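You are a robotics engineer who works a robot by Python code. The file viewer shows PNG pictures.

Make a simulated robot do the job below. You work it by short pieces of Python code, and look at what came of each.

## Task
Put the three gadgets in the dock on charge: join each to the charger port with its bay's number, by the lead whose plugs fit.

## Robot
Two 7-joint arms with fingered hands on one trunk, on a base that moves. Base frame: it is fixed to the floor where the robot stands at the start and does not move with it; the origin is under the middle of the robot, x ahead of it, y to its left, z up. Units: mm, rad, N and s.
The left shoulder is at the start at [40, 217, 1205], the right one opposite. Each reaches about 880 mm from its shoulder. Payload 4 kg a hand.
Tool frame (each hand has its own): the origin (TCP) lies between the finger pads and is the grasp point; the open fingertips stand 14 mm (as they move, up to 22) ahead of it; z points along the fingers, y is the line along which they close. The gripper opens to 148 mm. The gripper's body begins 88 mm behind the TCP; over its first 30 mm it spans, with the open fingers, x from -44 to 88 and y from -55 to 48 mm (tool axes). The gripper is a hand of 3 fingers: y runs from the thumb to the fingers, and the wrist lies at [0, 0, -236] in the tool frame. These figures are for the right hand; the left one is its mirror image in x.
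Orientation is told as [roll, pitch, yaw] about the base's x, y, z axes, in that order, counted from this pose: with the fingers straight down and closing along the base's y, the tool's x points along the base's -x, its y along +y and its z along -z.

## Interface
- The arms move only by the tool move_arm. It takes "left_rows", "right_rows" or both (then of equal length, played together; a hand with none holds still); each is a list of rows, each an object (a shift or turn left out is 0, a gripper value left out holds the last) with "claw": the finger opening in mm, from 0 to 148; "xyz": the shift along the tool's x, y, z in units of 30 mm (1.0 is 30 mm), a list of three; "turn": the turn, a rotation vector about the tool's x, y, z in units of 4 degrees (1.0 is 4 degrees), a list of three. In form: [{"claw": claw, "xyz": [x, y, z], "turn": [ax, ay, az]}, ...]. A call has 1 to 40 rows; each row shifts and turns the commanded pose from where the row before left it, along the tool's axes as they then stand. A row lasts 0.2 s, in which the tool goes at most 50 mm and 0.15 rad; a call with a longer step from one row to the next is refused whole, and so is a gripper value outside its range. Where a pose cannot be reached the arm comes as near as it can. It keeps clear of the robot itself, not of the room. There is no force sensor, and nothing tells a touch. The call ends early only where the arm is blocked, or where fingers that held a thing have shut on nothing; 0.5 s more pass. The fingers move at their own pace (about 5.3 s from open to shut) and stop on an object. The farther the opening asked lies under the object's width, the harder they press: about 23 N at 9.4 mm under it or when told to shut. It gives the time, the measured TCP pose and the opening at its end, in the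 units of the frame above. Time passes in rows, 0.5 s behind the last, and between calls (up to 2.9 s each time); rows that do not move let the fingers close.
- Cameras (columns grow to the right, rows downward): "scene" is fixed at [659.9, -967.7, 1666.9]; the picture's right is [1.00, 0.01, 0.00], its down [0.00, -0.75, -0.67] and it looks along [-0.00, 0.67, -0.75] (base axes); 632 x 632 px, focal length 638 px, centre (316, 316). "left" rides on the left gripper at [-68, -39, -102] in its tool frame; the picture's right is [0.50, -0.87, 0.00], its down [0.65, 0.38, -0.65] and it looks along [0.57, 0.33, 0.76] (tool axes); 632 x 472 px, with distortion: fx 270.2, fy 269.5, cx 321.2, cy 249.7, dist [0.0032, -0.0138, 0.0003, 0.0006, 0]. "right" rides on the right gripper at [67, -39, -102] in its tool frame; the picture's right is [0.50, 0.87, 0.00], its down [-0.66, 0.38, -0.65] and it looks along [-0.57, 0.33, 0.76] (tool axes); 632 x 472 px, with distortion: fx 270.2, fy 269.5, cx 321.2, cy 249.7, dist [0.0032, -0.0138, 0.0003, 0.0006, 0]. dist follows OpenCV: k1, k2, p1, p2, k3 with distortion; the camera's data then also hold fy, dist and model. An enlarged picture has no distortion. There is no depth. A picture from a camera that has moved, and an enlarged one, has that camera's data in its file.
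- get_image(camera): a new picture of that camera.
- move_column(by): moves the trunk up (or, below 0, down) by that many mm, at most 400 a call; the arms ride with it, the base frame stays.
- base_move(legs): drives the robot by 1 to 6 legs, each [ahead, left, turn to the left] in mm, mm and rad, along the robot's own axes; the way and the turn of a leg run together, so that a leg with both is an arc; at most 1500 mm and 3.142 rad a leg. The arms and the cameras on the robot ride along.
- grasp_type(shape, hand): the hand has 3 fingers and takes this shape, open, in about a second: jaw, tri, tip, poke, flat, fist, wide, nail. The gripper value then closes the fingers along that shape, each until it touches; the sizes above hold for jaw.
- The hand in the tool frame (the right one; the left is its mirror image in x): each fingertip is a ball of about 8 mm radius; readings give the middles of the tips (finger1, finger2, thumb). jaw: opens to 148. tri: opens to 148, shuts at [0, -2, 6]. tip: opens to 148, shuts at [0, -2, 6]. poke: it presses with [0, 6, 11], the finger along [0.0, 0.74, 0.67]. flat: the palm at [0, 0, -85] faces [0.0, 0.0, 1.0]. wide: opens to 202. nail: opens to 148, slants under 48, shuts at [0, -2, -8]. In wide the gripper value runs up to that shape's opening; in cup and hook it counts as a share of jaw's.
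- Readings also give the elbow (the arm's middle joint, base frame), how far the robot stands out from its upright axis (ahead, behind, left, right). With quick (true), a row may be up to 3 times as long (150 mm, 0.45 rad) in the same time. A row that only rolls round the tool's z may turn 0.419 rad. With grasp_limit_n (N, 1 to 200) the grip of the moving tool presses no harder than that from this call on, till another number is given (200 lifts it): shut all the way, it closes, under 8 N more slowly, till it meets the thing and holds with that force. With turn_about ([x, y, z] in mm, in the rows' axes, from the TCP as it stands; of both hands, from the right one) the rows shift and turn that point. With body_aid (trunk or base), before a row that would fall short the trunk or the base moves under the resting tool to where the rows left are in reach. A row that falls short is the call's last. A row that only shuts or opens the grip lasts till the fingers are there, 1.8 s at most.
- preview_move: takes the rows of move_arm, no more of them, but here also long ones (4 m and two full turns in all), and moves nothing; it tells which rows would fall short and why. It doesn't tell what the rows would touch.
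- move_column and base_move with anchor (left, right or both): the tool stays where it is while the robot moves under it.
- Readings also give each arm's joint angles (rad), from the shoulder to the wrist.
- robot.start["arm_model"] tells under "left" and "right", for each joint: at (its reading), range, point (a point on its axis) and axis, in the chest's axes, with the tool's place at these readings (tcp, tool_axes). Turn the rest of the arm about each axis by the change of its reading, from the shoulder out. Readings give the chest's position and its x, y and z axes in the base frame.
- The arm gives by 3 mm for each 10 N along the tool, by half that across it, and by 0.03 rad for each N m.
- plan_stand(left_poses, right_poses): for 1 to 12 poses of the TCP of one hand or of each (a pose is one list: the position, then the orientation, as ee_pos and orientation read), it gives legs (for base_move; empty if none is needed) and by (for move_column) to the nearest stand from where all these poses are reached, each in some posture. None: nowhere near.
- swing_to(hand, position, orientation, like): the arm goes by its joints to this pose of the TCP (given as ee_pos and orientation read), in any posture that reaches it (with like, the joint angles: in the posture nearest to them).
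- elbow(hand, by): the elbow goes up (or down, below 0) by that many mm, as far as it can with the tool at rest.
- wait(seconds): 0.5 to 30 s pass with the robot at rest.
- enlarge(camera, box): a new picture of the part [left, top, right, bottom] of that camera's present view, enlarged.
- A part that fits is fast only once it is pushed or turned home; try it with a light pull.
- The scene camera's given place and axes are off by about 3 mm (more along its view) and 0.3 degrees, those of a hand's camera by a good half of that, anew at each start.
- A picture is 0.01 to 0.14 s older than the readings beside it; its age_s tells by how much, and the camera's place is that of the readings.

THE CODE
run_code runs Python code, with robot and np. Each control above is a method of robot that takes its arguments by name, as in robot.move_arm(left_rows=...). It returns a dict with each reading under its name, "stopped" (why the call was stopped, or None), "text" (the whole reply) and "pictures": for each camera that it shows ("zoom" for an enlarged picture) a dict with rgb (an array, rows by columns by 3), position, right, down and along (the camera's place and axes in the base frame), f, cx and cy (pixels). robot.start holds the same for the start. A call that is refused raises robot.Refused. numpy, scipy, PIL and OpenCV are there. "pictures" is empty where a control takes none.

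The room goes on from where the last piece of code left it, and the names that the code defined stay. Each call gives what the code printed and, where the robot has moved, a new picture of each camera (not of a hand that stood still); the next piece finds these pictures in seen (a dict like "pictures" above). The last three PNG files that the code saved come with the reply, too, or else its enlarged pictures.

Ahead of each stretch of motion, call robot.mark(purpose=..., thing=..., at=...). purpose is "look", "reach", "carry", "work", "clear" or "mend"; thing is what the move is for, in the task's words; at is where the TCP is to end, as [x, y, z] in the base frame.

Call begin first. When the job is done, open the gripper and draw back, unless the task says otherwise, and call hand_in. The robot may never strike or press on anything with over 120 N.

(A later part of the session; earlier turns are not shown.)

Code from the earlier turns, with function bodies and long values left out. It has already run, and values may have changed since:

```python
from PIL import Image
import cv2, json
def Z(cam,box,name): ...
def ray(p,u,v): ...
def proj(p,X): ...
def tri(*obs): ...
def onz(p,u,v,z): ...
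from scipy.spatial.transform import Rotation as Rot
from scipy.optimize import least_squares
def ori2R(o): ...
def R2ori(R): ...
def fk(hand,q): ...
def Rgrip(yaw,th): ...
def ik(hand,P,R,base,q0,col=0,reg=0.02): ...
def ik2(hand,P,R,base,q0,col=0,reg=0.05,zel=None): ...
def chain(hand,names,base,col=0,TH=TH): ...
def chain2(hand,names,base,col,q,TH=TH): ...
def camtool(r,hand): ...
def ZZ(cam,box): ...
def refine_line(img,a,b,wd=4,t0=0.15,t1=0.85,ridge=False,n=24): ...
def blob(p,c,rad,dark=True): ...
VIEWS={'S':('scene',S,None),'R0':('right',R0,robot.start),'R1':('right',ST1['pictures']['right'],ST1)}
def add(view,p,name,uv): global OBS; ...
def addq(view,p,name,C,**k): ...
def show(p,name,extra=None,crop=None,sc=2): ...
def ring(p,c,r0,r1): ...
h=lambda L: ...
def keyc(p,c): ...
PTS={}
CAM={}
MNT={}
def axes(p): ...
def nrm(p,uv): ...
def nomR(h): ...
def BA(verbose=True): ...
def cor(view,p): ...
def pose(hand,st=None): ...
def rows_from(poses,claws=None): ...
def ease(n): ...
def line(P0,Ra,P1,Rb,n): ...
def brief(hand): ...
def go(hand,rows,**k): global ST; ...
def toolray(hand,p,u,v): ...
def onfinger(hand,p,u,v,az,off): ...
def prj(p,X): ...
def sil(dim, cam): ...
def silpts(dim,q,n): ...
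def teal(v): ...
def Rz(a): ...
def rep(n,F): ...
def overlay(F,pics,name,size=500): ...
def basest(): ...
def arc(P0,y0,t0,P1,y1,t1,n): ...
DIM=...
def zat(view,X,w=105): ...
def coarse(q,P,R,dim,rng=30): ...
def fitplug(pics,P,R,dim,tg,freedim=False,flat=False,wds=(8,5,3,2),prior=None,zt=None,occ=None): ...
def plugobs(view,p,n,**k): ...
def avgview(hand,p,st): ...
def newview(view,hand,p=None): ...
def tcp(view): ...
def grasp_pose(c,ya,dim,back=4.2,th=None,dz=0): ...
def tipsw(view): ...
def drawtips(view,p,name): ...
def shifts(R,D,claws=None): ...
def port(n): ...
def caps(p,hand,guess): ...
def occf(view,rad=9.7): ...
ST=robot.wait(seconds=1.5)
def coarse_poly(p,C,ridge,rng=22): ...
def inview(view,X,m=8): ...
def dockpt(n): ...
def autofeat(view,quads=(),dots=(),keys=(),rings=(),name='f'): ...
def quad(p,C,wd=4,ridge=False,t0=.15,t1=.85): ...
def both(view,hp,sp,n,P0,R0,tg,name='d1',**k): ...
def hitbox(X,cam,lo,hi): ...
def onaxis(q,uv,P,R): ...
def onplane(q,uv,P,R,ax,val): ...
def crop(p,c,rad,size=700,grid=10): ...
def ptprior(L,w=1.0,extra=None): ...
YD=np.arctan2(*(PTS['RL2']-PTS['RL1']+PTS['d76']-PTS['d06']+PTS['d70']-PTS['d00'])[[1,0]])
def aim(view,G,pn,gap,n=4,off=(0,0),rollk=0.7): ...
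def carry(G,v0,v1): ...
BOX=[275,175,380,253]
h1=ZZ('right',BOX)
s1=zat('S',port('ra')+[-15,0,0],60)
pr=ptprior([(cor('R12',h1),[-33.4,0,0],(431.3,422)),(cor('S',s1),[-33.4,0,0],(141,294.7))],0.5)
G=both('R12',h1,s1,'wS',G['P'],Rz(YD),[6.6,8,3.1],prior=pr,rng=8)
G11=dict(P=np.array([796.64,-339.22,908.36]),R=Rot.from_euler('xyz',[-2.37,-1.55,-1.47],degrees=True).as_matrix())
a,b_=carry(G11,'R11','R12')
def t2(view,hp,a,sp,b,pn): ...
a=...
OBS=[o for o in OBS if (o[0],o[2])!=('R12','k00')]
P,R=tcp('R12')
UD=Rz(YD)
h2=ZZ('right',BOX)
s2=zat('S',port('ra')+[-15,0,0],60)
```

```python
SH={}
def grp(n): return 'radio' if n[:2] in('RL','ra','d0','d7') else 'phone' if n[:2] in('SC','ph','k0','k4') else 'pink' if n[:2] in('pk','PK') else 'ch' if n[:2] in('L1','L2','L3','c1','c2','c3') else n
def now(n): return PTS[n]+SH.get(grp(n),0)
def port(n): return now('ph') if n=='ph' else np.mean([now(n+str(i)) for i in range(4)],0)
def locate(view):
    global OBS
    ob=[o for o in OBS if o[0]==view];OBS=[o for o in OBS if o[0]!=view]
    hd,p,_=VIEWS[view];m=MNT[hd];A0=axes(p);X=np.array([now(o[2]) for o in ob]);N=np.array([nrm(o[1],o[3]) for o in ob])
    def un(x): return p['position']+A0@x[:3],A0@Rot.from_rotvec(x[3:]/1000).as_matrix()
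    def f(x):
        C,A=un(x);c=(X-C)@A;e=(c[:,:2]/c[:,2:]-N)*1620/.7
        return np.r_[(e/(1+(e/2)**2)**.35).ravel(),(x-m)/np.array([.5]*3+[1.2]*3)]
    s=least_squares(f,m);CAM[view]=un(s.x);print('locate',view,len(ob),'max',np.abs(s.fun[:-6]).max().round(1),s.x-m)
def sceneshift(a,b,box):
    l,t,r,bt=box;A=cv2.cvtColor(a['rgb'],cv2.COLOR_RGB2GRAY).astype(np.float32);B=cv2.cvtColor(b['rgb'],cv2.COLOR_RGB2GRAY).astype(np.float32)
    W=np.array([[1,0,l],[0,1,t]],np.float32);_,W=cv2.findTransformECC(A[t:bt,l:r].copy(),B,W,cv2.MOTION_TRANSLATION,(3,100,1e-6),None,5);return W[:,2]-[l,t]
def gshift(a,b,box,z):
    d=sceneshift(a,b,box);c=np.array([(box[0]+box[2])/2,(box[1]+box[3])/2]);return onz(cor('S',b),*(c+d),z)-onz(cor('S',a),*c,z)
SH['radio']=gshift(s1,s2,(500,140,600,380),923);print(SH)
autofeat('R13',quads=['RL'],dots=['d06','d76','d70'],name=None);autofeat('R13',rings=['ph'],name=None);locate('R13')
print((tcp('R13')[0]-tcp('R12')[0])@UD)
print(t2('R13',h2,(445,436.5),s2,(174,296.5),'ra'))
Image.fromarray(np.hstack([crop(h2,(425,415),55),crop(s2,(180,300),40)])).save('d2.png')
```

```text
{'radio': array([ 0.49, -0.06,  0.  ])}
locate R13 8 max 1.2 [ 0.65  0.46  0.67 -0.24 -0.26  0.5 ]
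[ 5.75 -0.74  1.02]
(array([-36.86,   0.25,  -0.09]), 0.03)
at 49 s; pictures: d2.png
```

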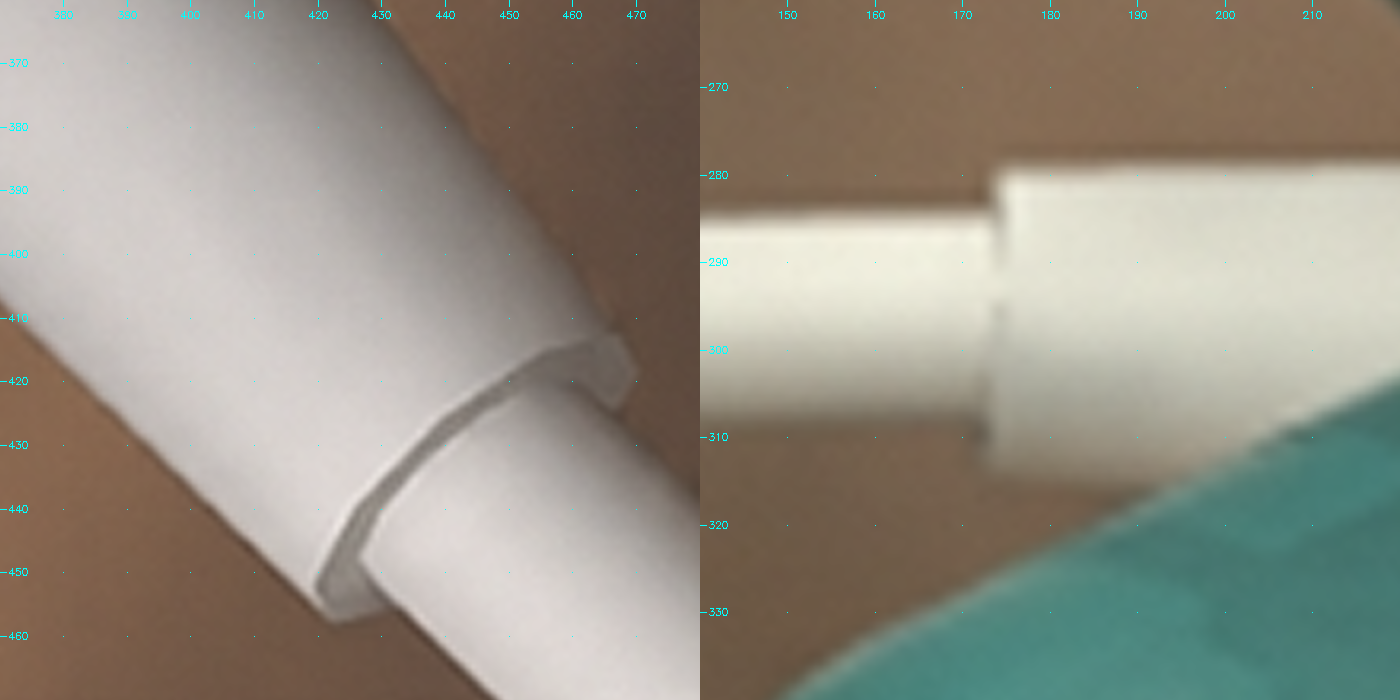

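```python
P,R=tcp('R13')
robot.mark(purpose='work',thing='white lead, small plug into the radio in bay 1',at=(P+UD@[4,0,-1]).tolist())
go('right',shifts(R,[UD@[1.6,0.15,-.55]]*3))
newview('R14','right');h3=ZZ('right',BOX);s3=zat('S',port('ra')+[-15.5,0,0],60)
```

```text
t 50.6 stop None pos [798.8, -341.4, 916.3] ori [-0.862, -0.024, 1.441] open 9.0 
 tips [[9.8, 4.2, 4.8], [-10.3, 4.1, 5.0], [0.2, -7.5, 2.5]] q [1.958, 0.398, -2.059, 1.552, -2.447, 1.211, 1.22] el [447.9, -532.6, 1143.2] chest [85.6, -200.5, 1026.2]
at 51 s; pictures: scene, right, 148_zoom.png, 149_zoom.png
```

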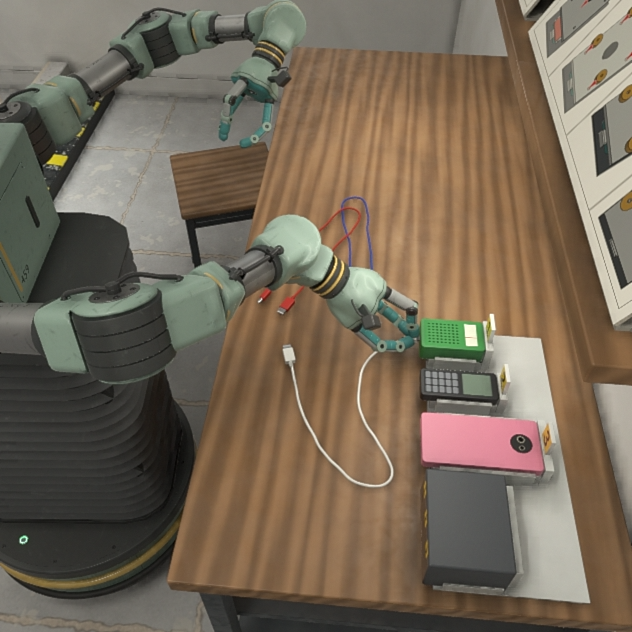

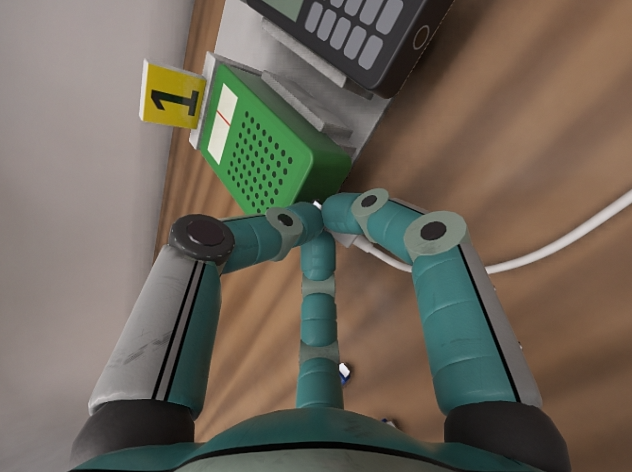

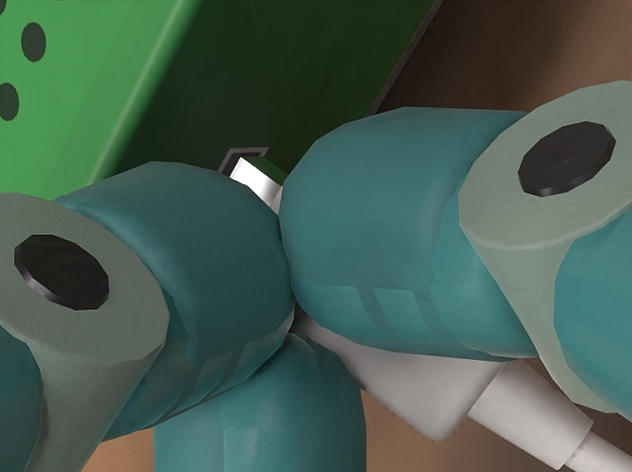

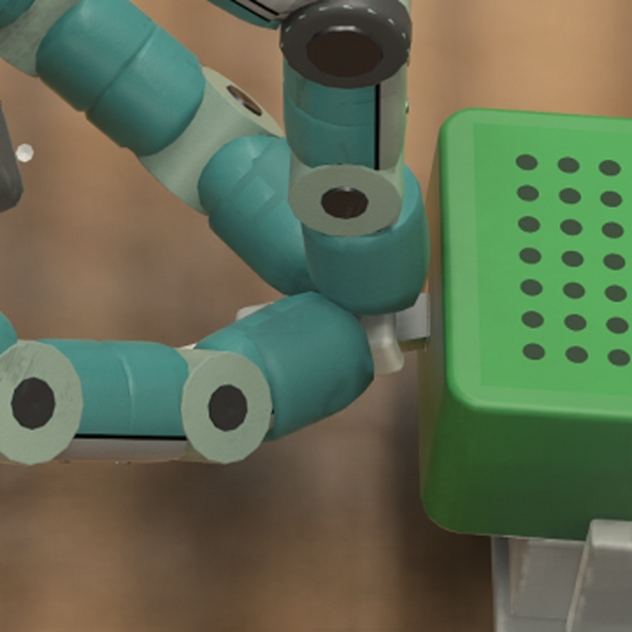

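```python
autofeat('R14',quads=['RL'],dots=['d06','d76','d70'],name=None);autofeat('R14',rings=['ph'],name=None);locate('R14')
print((tcp('R14')[0]-tcp('R12')[0])@UD,(tipsw('R14')-port('ra'))@UD)
h4=ZZ('right',[290,185,400,267]);q=cor('R14',h3);qs=cor('S',s3)
L=[(q,[-33.4,0,0],(575,447)),(q,[-23.5,5.85,3.5],(440,437)),(qs,[-23.5,5.85,3.5],(238,311)),(qs,[-.35,-5.85,-3.5],(403,369)),(q,[4.2,-4.05,1.55],(242,157)),(qs,[0,-4.05,1.55],(400,341))]
def un(x): return port('ra')+UD@x[:3],UD@Rot.from_euler('xyz',x[3:],degrees=True).as_matrix()
s=least_squares(lambda x:ptprior(L)(*un(x)),[-4,0,-1,0,-20,0]);print(s.x,s.fun)
G=dict(P=un(s.x)[0],R=un(s.x)[1],dim=DIM['wS'],tg=[6.2,8.1,3.1]);overlay(G,[cor('R14',h4),qs],'d1',800)
print((tipsw('R14')-G['P'])@G['R'])
```

```text
locate R14 8 max 2.8 [-0.02  0.8  -0.6   0.01 -1.13  1.66]
[12.8  -0.82 -0.16] [[-17.81  -9.98   2.56]
 [-16.55  10.07   3.01]
 [-11.48  -0.97  13.19]]
[ -3.6   -0.39  -2.05   5.77 -25.03  -1.15] [ 2.28 -2.59 -2.38  3.68  0.77 -1.29  3.08  1.54  0.12 -0.26 -2.75  0.65]
[[-10.75  -8.81  11.04]
 [ -9.78  11.17   9.08]
 [ -0.69   0.99  17.12]]
at 51 s; pictures: d1.png
```

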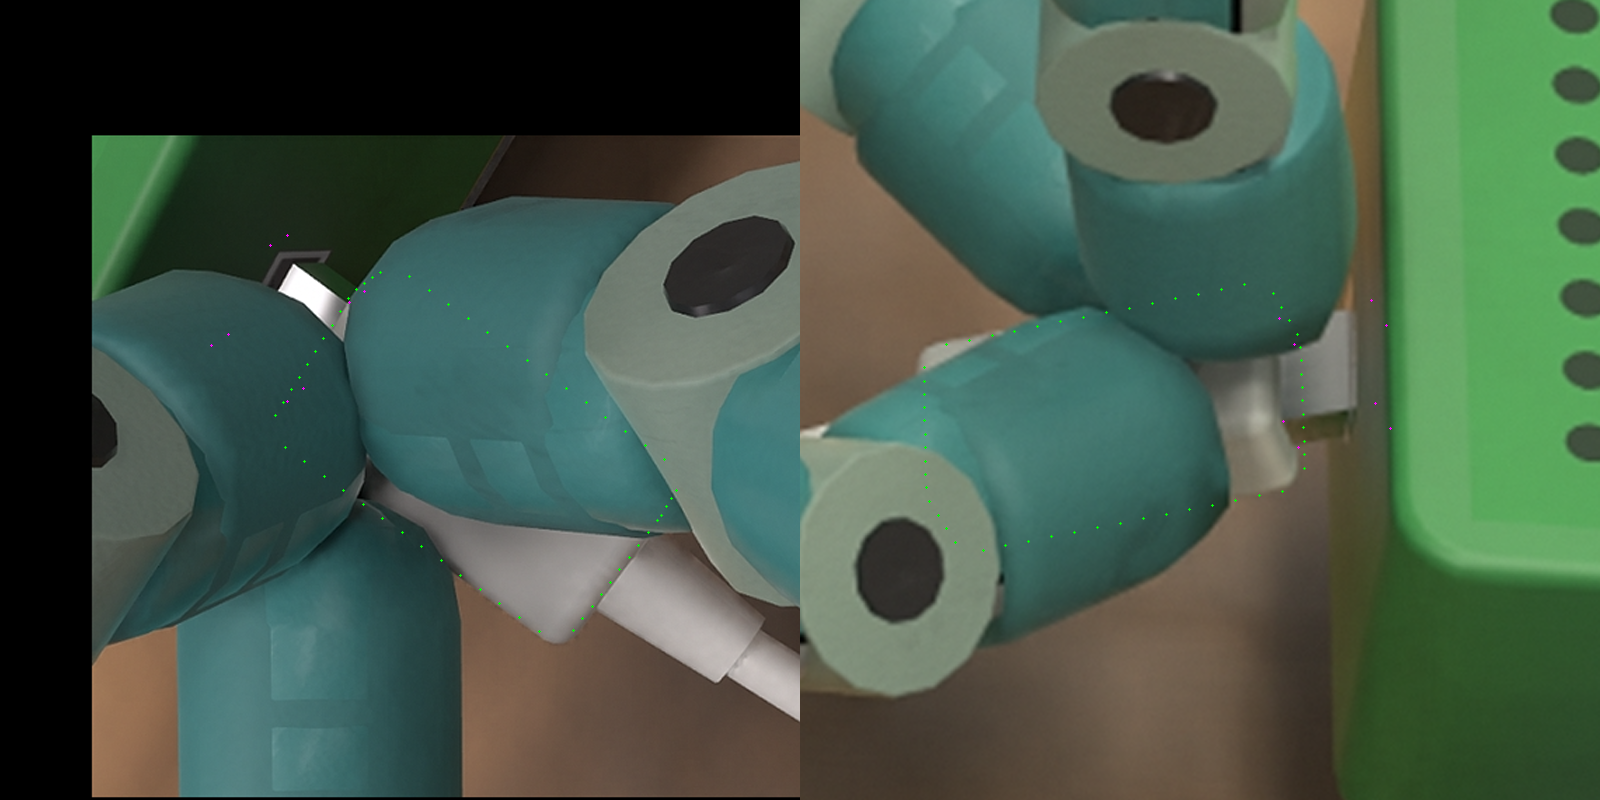

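```python
P,R=tcp('R14')
robot.mark(purpose='mend',thing='white lead, small plug',at=(P+UD@[-2,0,-8]).tolist())
go('right',shifts(R,[UD@[-.3,0,0],UD@[-.5,0,0]],[12,18]))
newview('R15','right');h3=ZZ('right',[285,180,395,262]);s3=zat('S',port('ra')+[-15.5,0,0],60)
```

```text
t 51.6 stop None pos [797.0, -340.2, 916.2] ori [-0.862, -0.024, 1.441] open 19.9 
 tips [[15.2, 8.8, 6.3], [-14.8, 9.3, 6.0], [0.1, -14.3, 4.6]] q [1.96, 0.4, -2.061, 1.56, -2.452, 1.215, 1.227] el [447.9, -532.6, 1143.2] chest [85.5, -200.4, 1026.2]
at 52 s; pictures: scene, right, 159_zoom.png, 160_zoom.png
```

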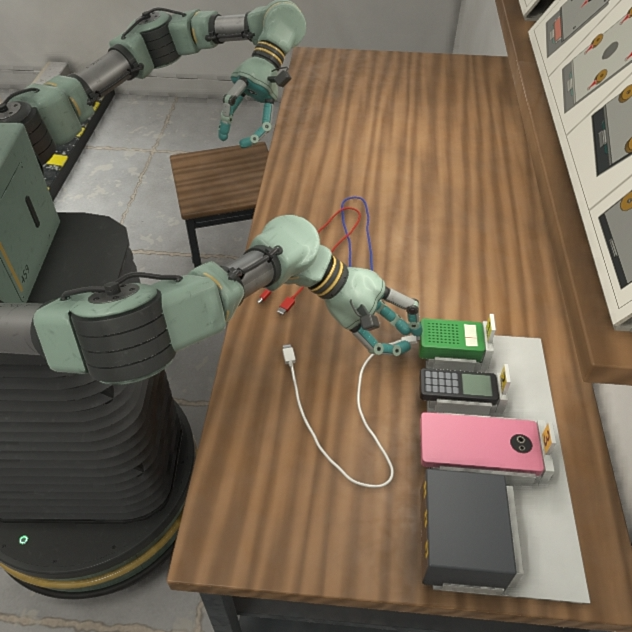

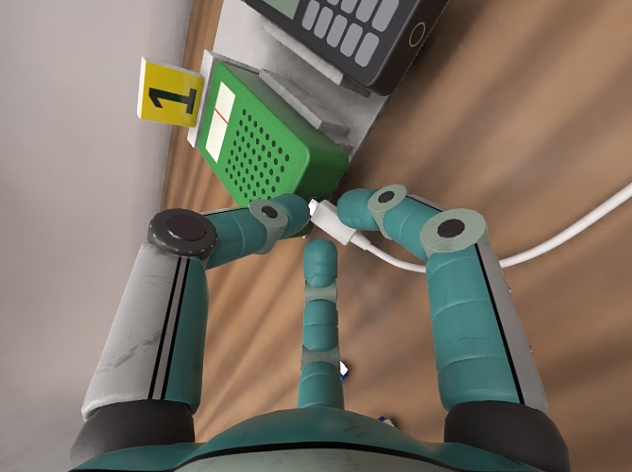

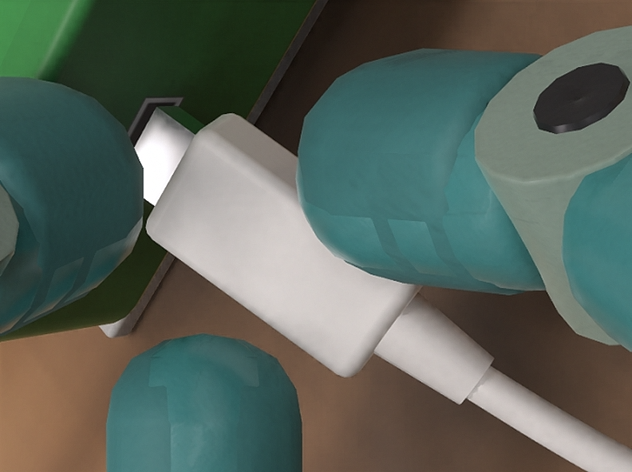

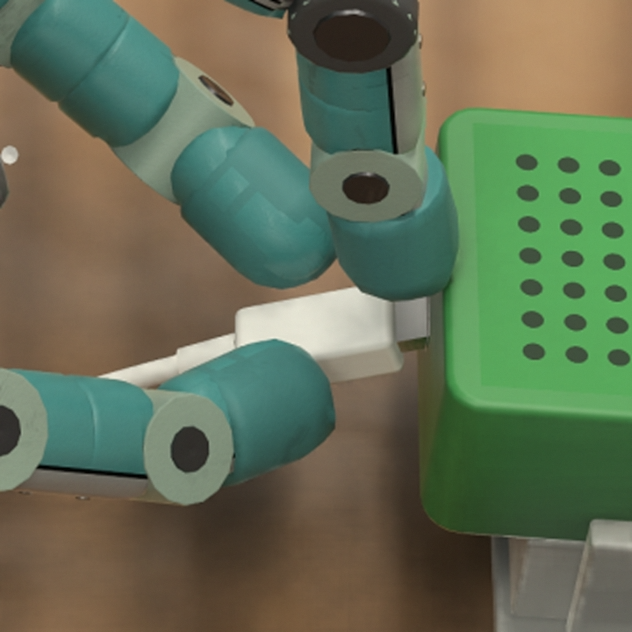

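```python
autofeat('R15',quads=['RL'],dots=['d06','d76','d70'],name=None);autofeat('R15',rings=['ph'],name=None);locate('R15')
G=both('R15',h3,s3,'wS',G['P'],G['R'],[6.2,8.1,3.1],rng=12)
print((G['P']-port('ra'))@UD,(tipsw('R15')-G['P'])@G['R'])
P,R=tcp('R15')
Rn=Rgrip(YD,np.radians(70));pin=G['P']+G['R']@[-22.3,0,0]
Pn=pin-Rn@[-0.6,7.2,6.0]
rows=rows_from(line(P,R,Pn,Rn,7))
print(robot.preview_move(right_rows=rows)['text'])
```

```text
locate R15 8 max 1.9 [ 0.52  0.12  0.63 -0.12 -1.04  0.47]
tri [ 810.15 -344.19  908.16] [0.49, 0.49]
wS [ 812.27 -341.99  905.23] rpy [ -4.12 -21.87  -3.83] dim [23.83 12.4   7.73] bottom 896.93 rms 0.33 [33, 26] sd [0.13 0.17 0.27 0.59 0.43 0.28]
[-3.9  -0.2  -2.33] [[-16.54 -14.78   4.97]
 [-15.04  15.11   7.12]
 [  4.14  -1.98  18.13]]
every row is in reach
right fingertips at the last pose, as now bent (base frame): [[791.0, -357.0, 895.0], [794.0, -327.0, 896.0], [799.0, -343.0, 919.0]]
at 52 s; pictures: scene, d1.png
```

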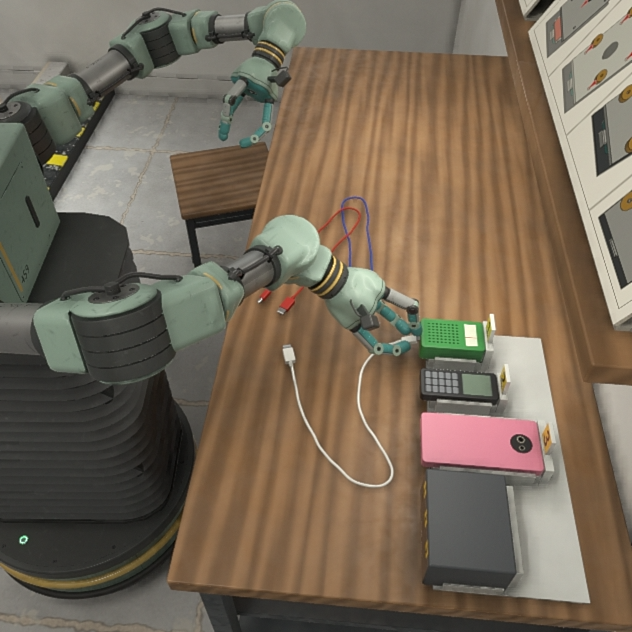

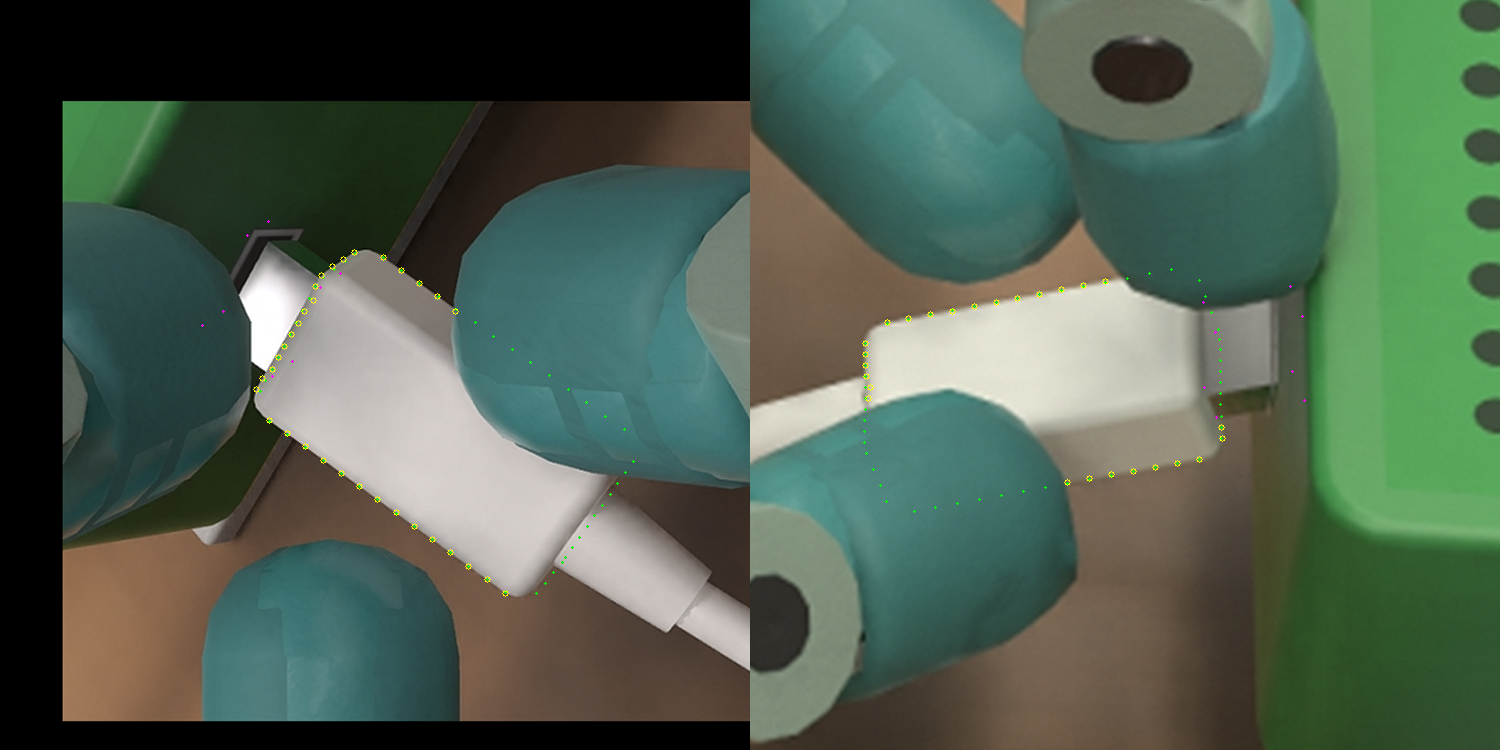

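```python
Pn=Pn+[0,0,-0.6]
rows=rows_from(line(P,R,Pn,Rn,6),[None,None,22,22,22,22])
robot.mark(purpose='mend',thing='white lead, small plug',at=Pn.tolist())
go('right',rows)
newview('R16','right');h3=ZZ('right',[285,175,395,257]);s3=zat('S',port('ra')+[-15.5,0,0],60)
autofeat('R16',quads=['RL'],dots=['d06','d76','d70'],name=None);autofeat('R16',rings=['ph'],name=None);locate('R16')
G=both('R16',h3,s3,'wS',G['P'],G['R'],[6.2,8.1,3.1],rng=12)
print((G['P']-port('ra'))@UD,(tipsw('R16')-G['P'])@G['R'],(tcp('R16')[0]-Pn)@UD)
```

```text
t 53.5 stop None pos [791.4, -342.0, 908.9] ori [-1.145, -0.007, 1.481] open 22.5 
 tips [[15.8, 9.4, 6.5], [-16.0, 9.6, 5.8], [-0.2, -19.9, 6.4]] q [2.14, 0.213, -2.56, 1.756, -2.866, 1.077, 2.012] el [439.1, -478.1, 1199.3] chest [86.0, -199.7, 1024.9]
locate R16 8 max 1.0 [ 0.67 -0.24  0.36  0.12  0.02  0.73]
tri [ 812.39 -342.23  905.3 ] [0.0, 0.0]
wS [ 812.22 -342.27  905.45] rpy [ -3.9  -22.23  -3.68] dim [23.83 12.4   7.73] bottom 897.07 rms 0.36 [42, 35] sd [0.1  0.11 0.15 0.36 0.3  0.26]
[-3.93 -0.49 -2.11] [[-20.4  -16.1   -2.14]
 [-20.18  15.61   0.28]
 [  1.25  -2.    19.  ]] [ 3.73 -0.17  2.98]
at 53 s; pictures: scene, right, d1.png
```

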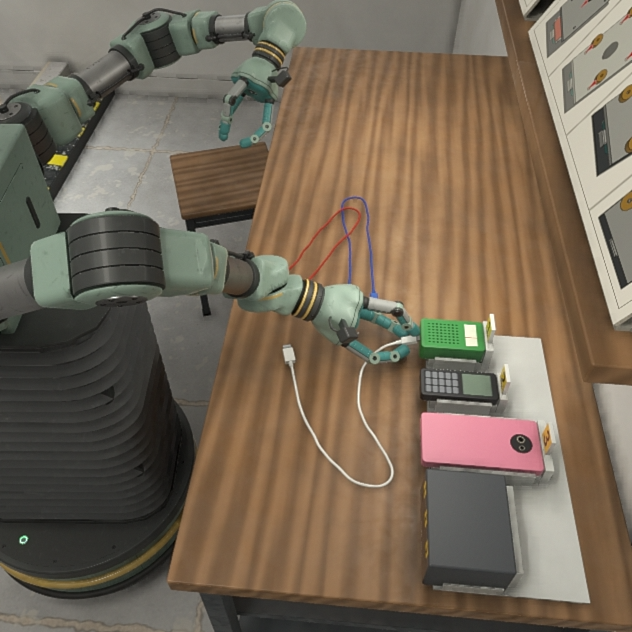

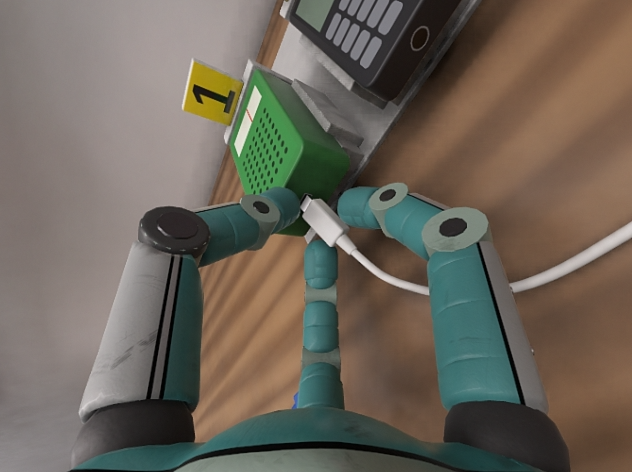

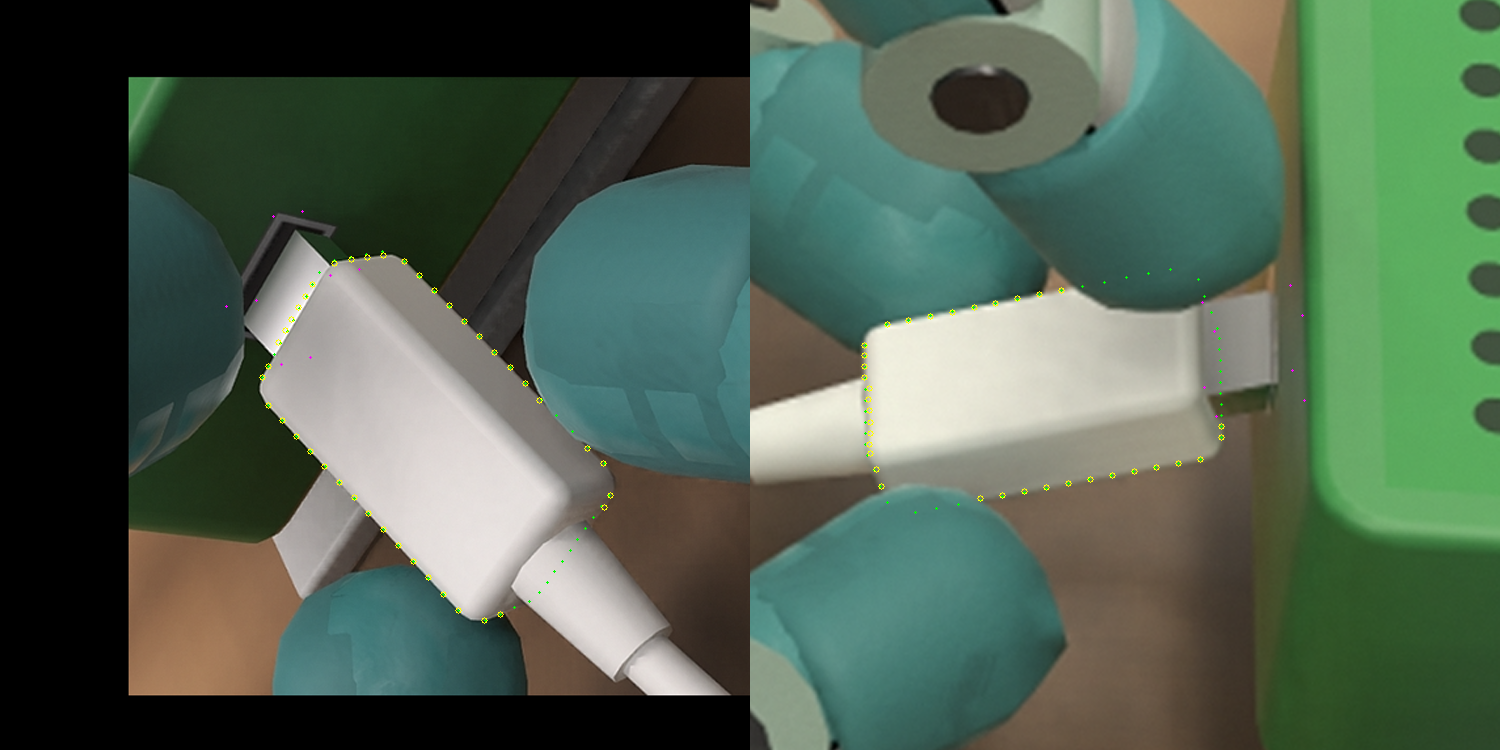

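```python
print(ST['text'])
print(tipsw('R16'))
print(robot.preview_move(right_rows=[{'xyz':[0,0,0]}])['text'])
print(R2ori(Rn),Pn,tcp('R16')[0])
```

```text
clock: 53.5
left_ee_pos: [493.5, 100.2, 982.2]
left_orientation: [-0.959, 0.003, -0.528]
left_opening: 36.5
left_shape: jaw
left_fingertips: [[-23.1, 13.1, 5.9], [22.5, 12.6, 5.6], [0.2, -26.9, 6.3]]
left_joint angles: [1.731, 1.075, -1.503, 1.391, -1.435, 2.372, -2.393]
left_elbow: [319.5, 325.6, 1060.7]
right_ee_pos: [791.4, -342.0, 908.9]
right_orientation: [-1.145, -0.007, 1.481]
right_opening: 22.5
right_shape: jaw
right_fingertips: [[15.8, 9.4, 6.5], [-16.0, 9.6, 5.8], [-0.2, -19.9, 6.4]]
right_joint angles: [2.14, 0.213, -2.56, 1.756, -2.866, 1.077, 2.012]
right_elbow: [439.1, -478.1, 1199.3]
right joints allow a turn about the tool's z of: [1.047, -4.887]
trunk travel left (down, up): [-195.0, 310.0]
robot x, y, heading: [81.5, -202.4, 0.002]
stands out: [736.0, 276.0, 589.0, 345.0]
chest position: [86.0, -199.7, 1024.9]
chest axes: [[1.0, 0.0002, -0.0046], [-0.0002, 1.0, -0.0013], [0.0046, 0.0014, 1.0]]
[[ 792.72 -357.26  896.77]
 [ 794.87 -325.53  897.09]
 [ 806.12 -342.59  923.6 ]]
every row is in reach
right fingertips at the last pose, as now bent (base frame): [[793.0, -358.0, 897.0], [795.0, -326.0, 896.0], [806.0, -343.0, 924.0]]
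[-1.22  0.    1.49] [ 788.41 -340.95  905.14] [ 792.11 -341.42  908.12]
at 53 s; pictures: scene
```

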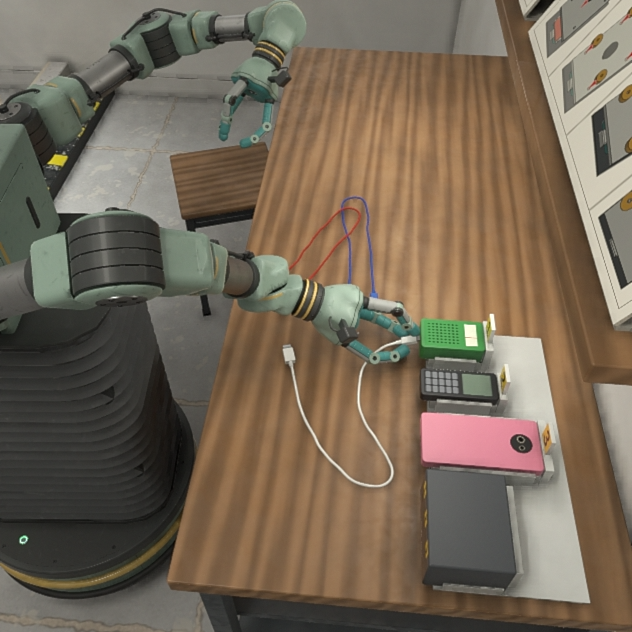

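```python
P,R=tcp('R16');pin=P+R@[0,9.5,6.1]+G['R']@[-2.3,0.6,-1.1]
Rn=Rgrip(YD,np.radians(63.5));Pn=pin-Rn@[0,9.5,6.1]
go('right',rows_from(line(P,R,Pn,Rn,2),[None,15]))
newview('R17','right');autofeat('R17',quads=['RL'],dots=['d06','d76','d70'],name=None);autofeat('R17',rings=['ph'],name=None);locate('R17')
print((tipsw('R17')-G['P'])@G['R'],(tcp('R17')[0]-Pn)@UD)
h3=ZZ('right',[285,175,395,257]);s3=zat('S',port('ra')+[-15.5,0,0],60)
```

```text
t 54.6 stop None pos [789.8, -341.4, 907.3] ori [-1.106, -0.001, 1.49] open 19.2 
 tips [[13.0, 6.8, 4.7], [-13.5, 7.4, 4.6], [-0.5, -14.1, 3.6]] q [2.128, 0.25, -2.506, 1.749, -2.812, 1.065, 1.913] el [440.0, -493.5, 1196.0] chest [85.9, -199.6, 1024.9]
locate R17 8 max 3.4 [ 0.23  0.29  0.32 -0.05 -0.38  1.6 ]
[[-22.25 -13.09   1.31]
 [-22.29  13.38   2.67]
 [ -6.99  -0.82  16.69]] [-0.93 -0.13  1.03]
at 55 s; pictures: scene, right, 187_zoom.png, 188_zoom.png, 189_zoom.png
```

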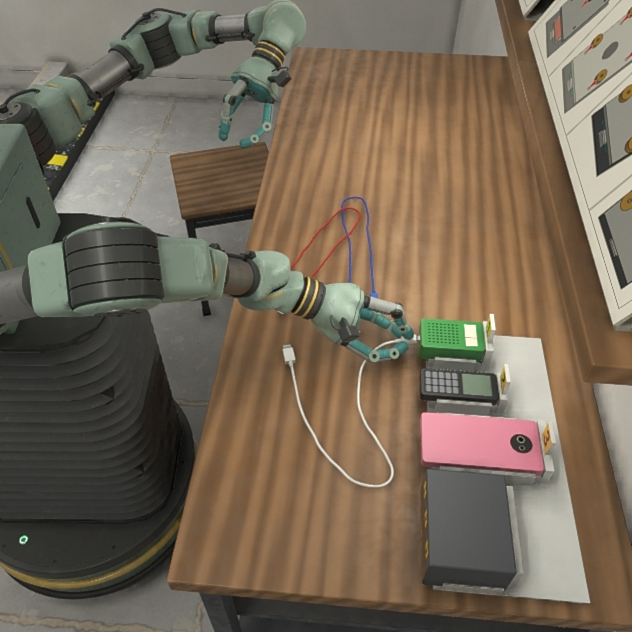

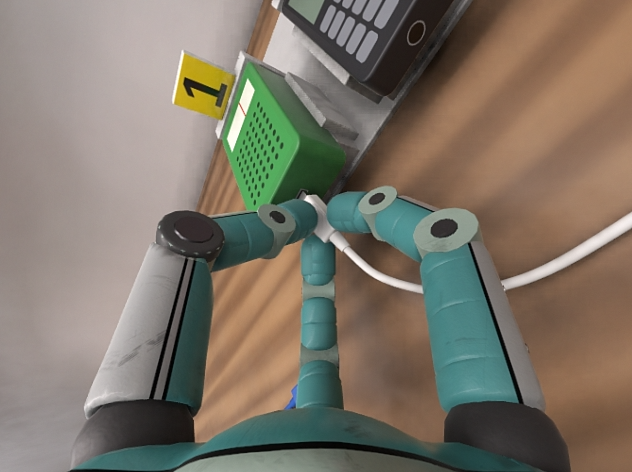

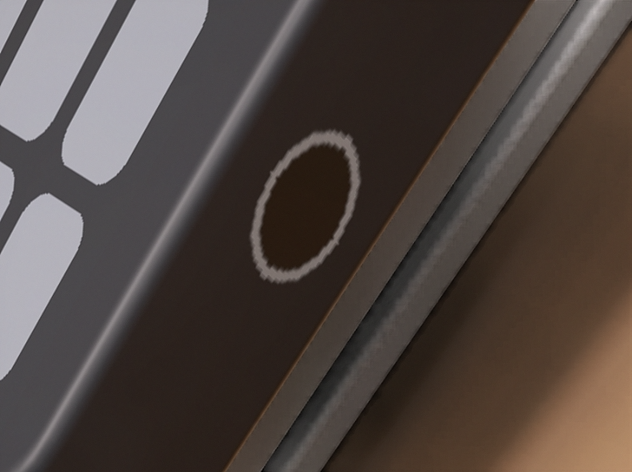

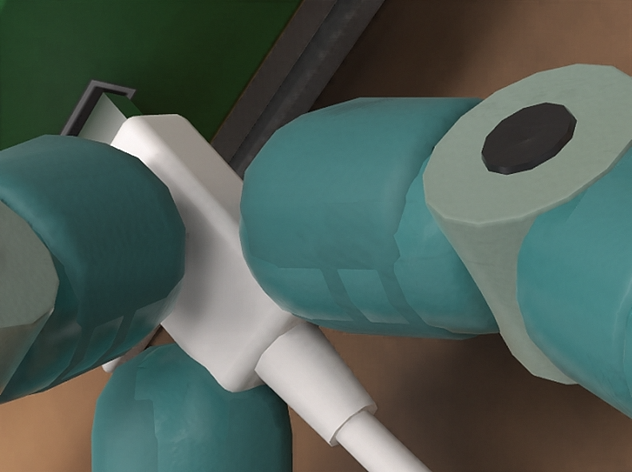

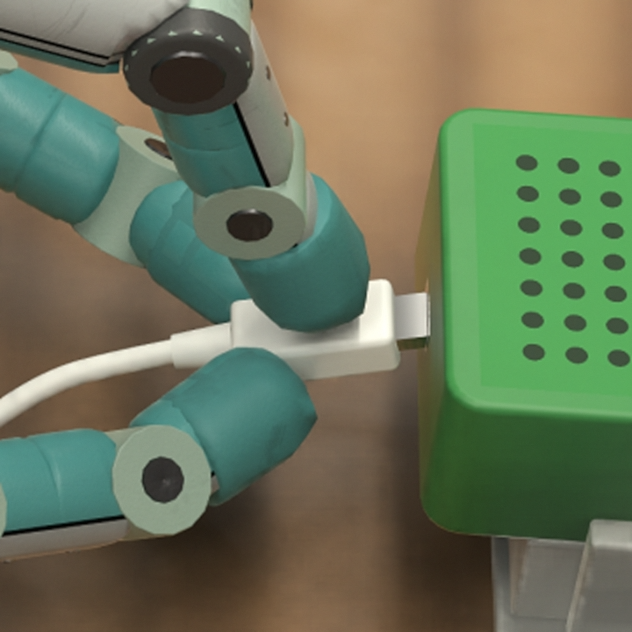

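```python
def tilt(G,deg):
    c=G['P']+G['R'][:,0]*4.5;dR=Rot.from_rotvec(UD[:,1]*np.radians(deg)).as_matrix();return c+dR@(G['P']-c),dR@G['R']
G=both('R17',h3,s3,'wS',*tilt(G,7),[6.2,8.1,3.1],rng=12)
print((G['P']-port('ra'))@UD,(tipsw('R17')-G['P'])@G['R'])
print(t2('R17',h3,(355,426),s3,(172,351),'ra'))
```

```text
tri [ 811.45 -342.39  905.95] [0.04, 0.04]
wS [ 812.13 -341.76  905.31] rpy [ -3.36 -13.26  -1.56] dim [23.83 12.4   7.73] bottom 898.71 rms 0.33 [19, 21] sd [0.11 0.14 0.23 0.68 0.53 0.32]
[-4.06  0.02 -2.25] [[-22.64 -12.6   -1.82]
 [-21.66  13.87  -0.94]
 [ -9.36  -0.63  15.51]]
(array([-36.05,  -0.88, -11.24]), 0.01)
at 55 s; pictures: d1.png
```

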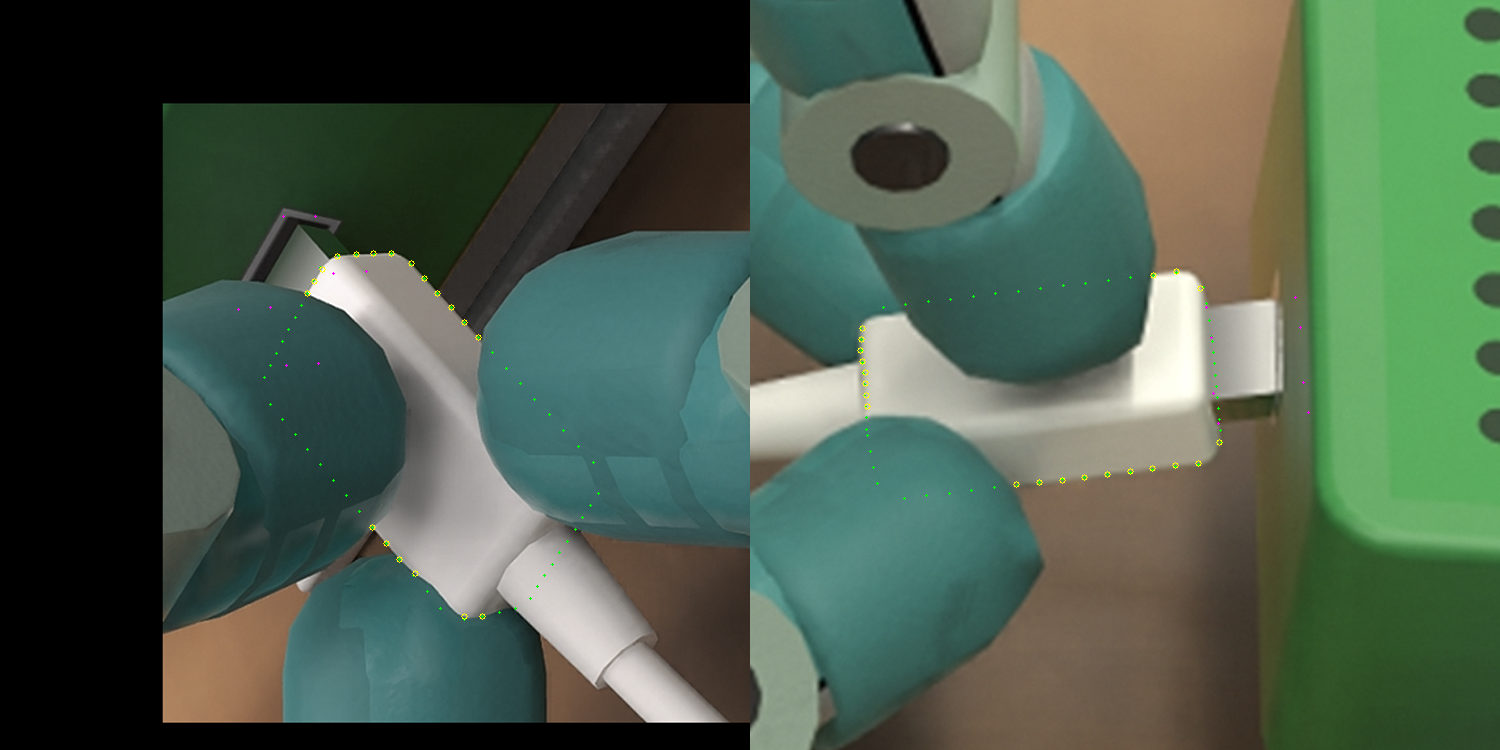

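```python
P,R=tcp('R17');pin=P+R@[0,7.1,4.7]+UD@[-1.2,0.3,6.3]
Rn=Rgrip(YD-0.02,np.radians(49));Rn=Rot.from_rotvec(UD[:,0]*np.radians(2)).as_matrix()@Rn;Pn=pin-Rn@[0,7.1,4.7]
robot.mark(purpose='mend',thing='white lead, small plug',at=Pn.tolist())
go('right',rows_from(line(P,R,Pn,Rn,5),[None,None,None,12,9]),grasp_limit_n=14)
def loc_radio(v,hand='right'):
    newview(v,hand);autofeat(v,quads=['RL'],dots=['d06','d76','d70'],name=None);autofeat(v,rings=['ph'],name=None);locate(v)
loc_radio('R18');h3=ZZ('right',[275,175,385,257]);s3=zat('S',port('ra')+[-15.5,0,0],60)
G=both('R18',h3,s3,'wS',port('ra')+UD@[-4,0,0],UD,[6.2,8.1,3.1],rng=20)
print((G['P']-port('ra'))@UD,(tipsw('R18')-G['P'])@G['R'])
Image.fromarray(np.hstack([crop(h3,prj(cor('R18',h3),G['P']-33.4*G['R'][:,0])[0],55),crop(s3,prj(cor('S',s3),G['P']-33.4*G['R'][:,0])[0],40)])).save('d2.png')
```

```text
t 56.5 stop None pos [791.1, -340.5, 913.0] ori [-0.857, -0.036, 1.472] open 16.4 
 tips [[11.1, 3.6, 3.7], [-12.3, 3.6, 3.1], [-0.5, -6.0, 1.4]] q [2.117, 0.321, -2.34, 1.592, -2.285, 0.944, 1.438] el [433.7, -510.8, 1189.8] chest [85.4, -200.1, 1024.5]
locate R18 8 max 0.9 [ 0.64  0.35 -0.81 -0.15 -0.23  0.94]
tri [ 811.5  -342.18  907.99] [0.03, 0.03]
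wS [ 811.59 -342.28  908.09] rpy [-0.3  -1.49 -6.29] dim [23.83 12.4   7.73] bottom 903.91 rms 0.32 [15, 23] sd [0.15 0.13 0.16 0.77 0.67 0.46]
[-4.55 -0.55  0.53] [[-20.54 -11.74   0.43]
 [-21.21  11.61   1.8 ]
 [-15.88  -0.47   9.54]]
at 57 s; pictures: scene, right, d1.png, d2.png
```

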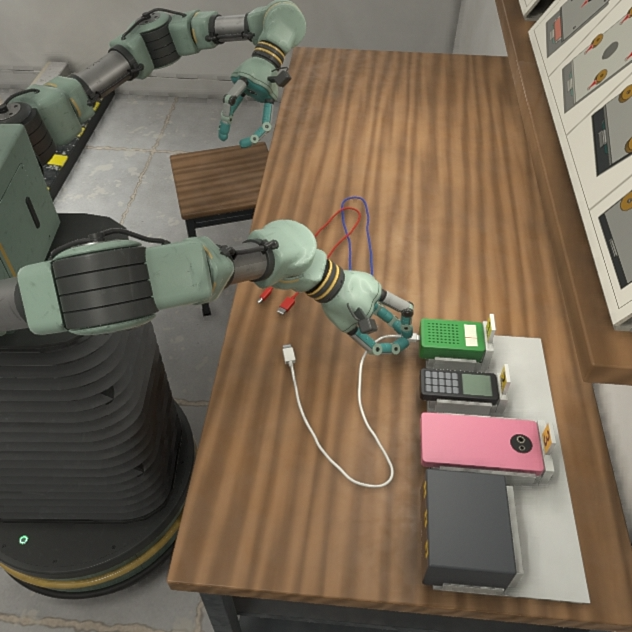

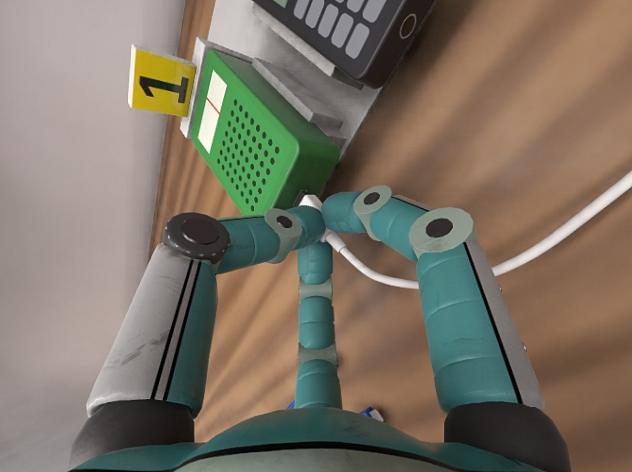

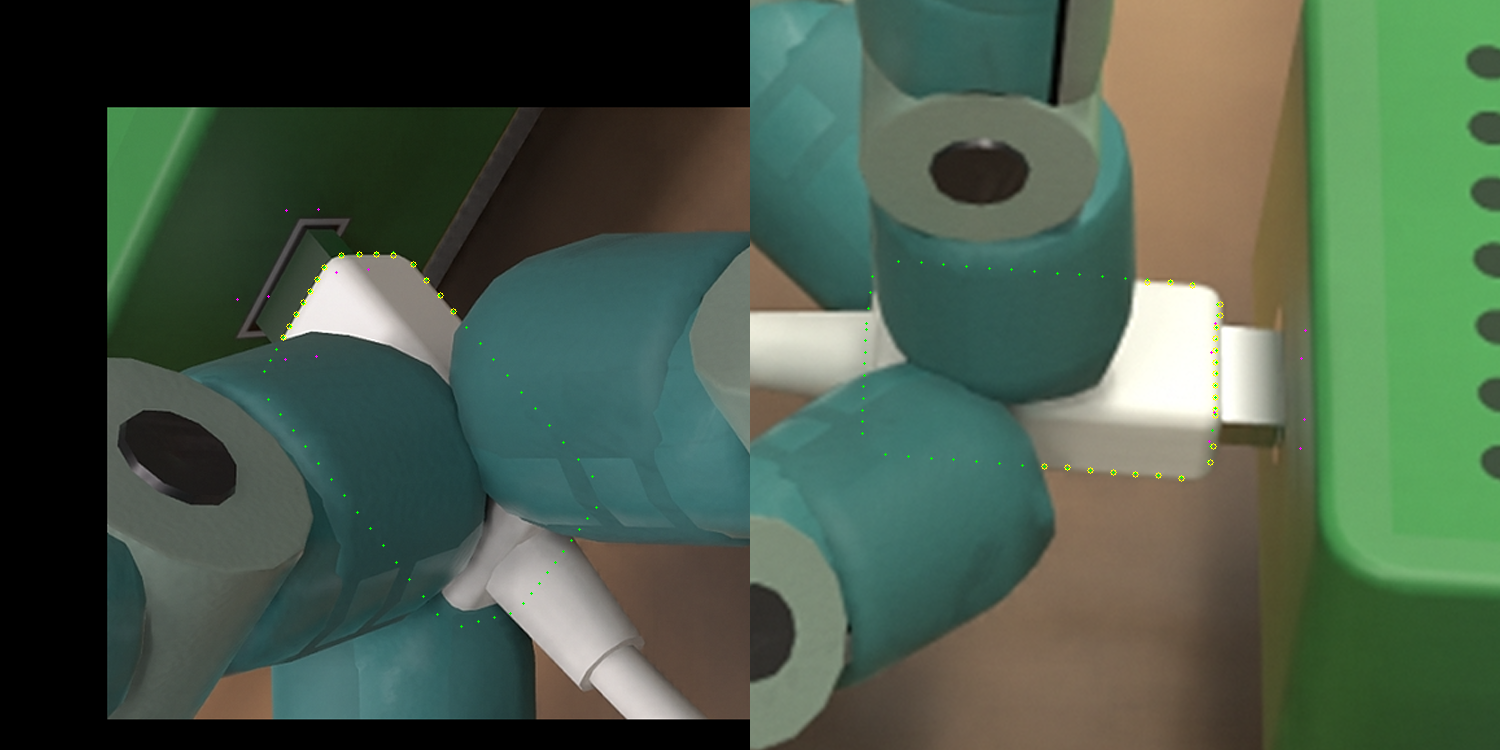

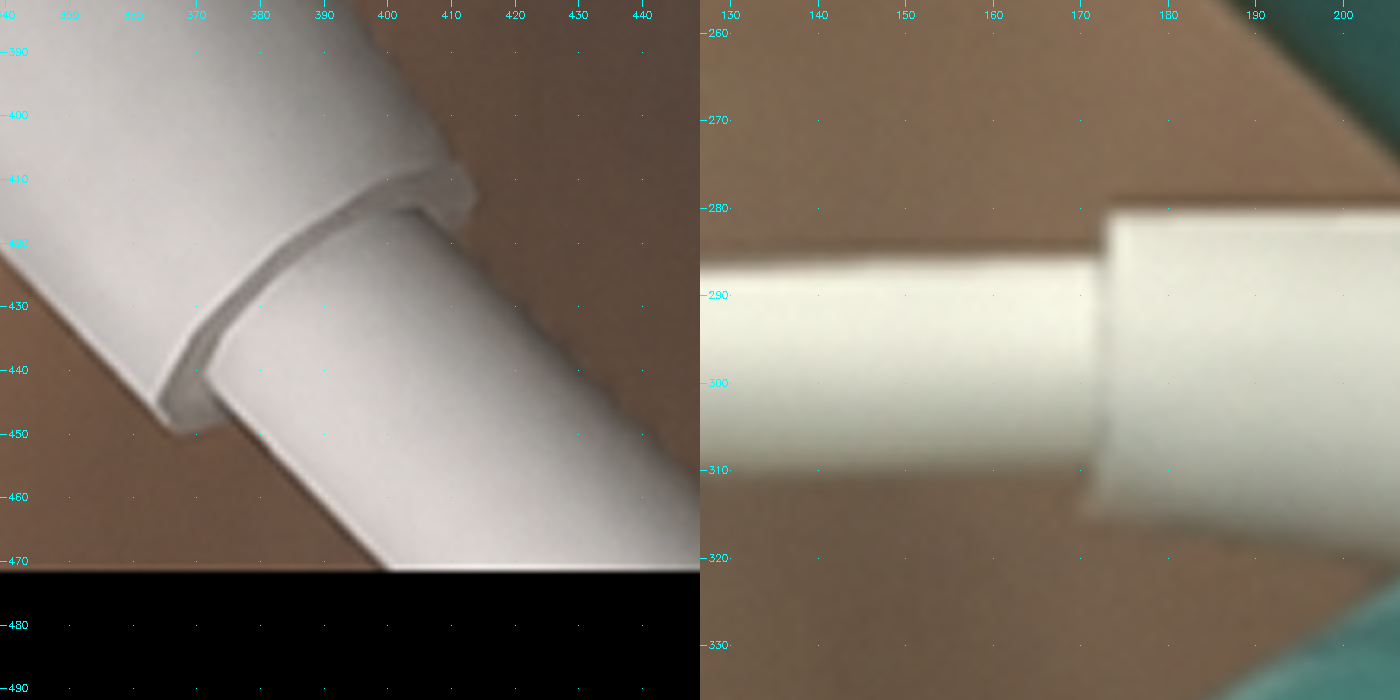

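```python
print(t2('R18',h3,(388.5,428.5),s3,(171.8,297.3),'ra'))
P,R=tcp('R18')
robot.mark(purpose='work',thing='white lead, small plug into the radio in bay 1',at=(P+UD@[4.5,0,0]).tolist())
go('right',shifts(R,[UD@[1.7,0.05,-.3]]*3))
loc_radio('R19');h4=ZZ('right',[275,175,385,257]);s4=zat('S',port('ra')+[-15.5,0,0],60)
print((tcp('R19')[0]-P)@UD)
Image.fromarray(np.hstack([np.vstack([h4['rgb'],np.zeros((160,632,3),np.uint8)]),s4['rgb']])).save('d1.png')
```

```text
(array([-37.14,   0.23,  -0.21]), 0.02)
t 57.8 stop None pos [792.6, -341.3, 912.9] ori [-0.856, -0.037, 1.471] open 16.6 
 tips [[11.0, 3.5, 3.8], [-11.4, 4.4, 2.8], [-0.4, -5.4, 0.1]] q [2.065, 0.354, -2.253, 1.574, -2.323, 1.014, 1.361] el [440.8, -523.1, 1173.6] chest [85.8, -199.7, 1025.5]
locate R19 8 max 3.2 [-0.27  0.43 -0.37 -1.04  0.68 -0.06]
[ 2.07  0.04 -0.14]
at 58 s; pictures: scene, d1.png
```

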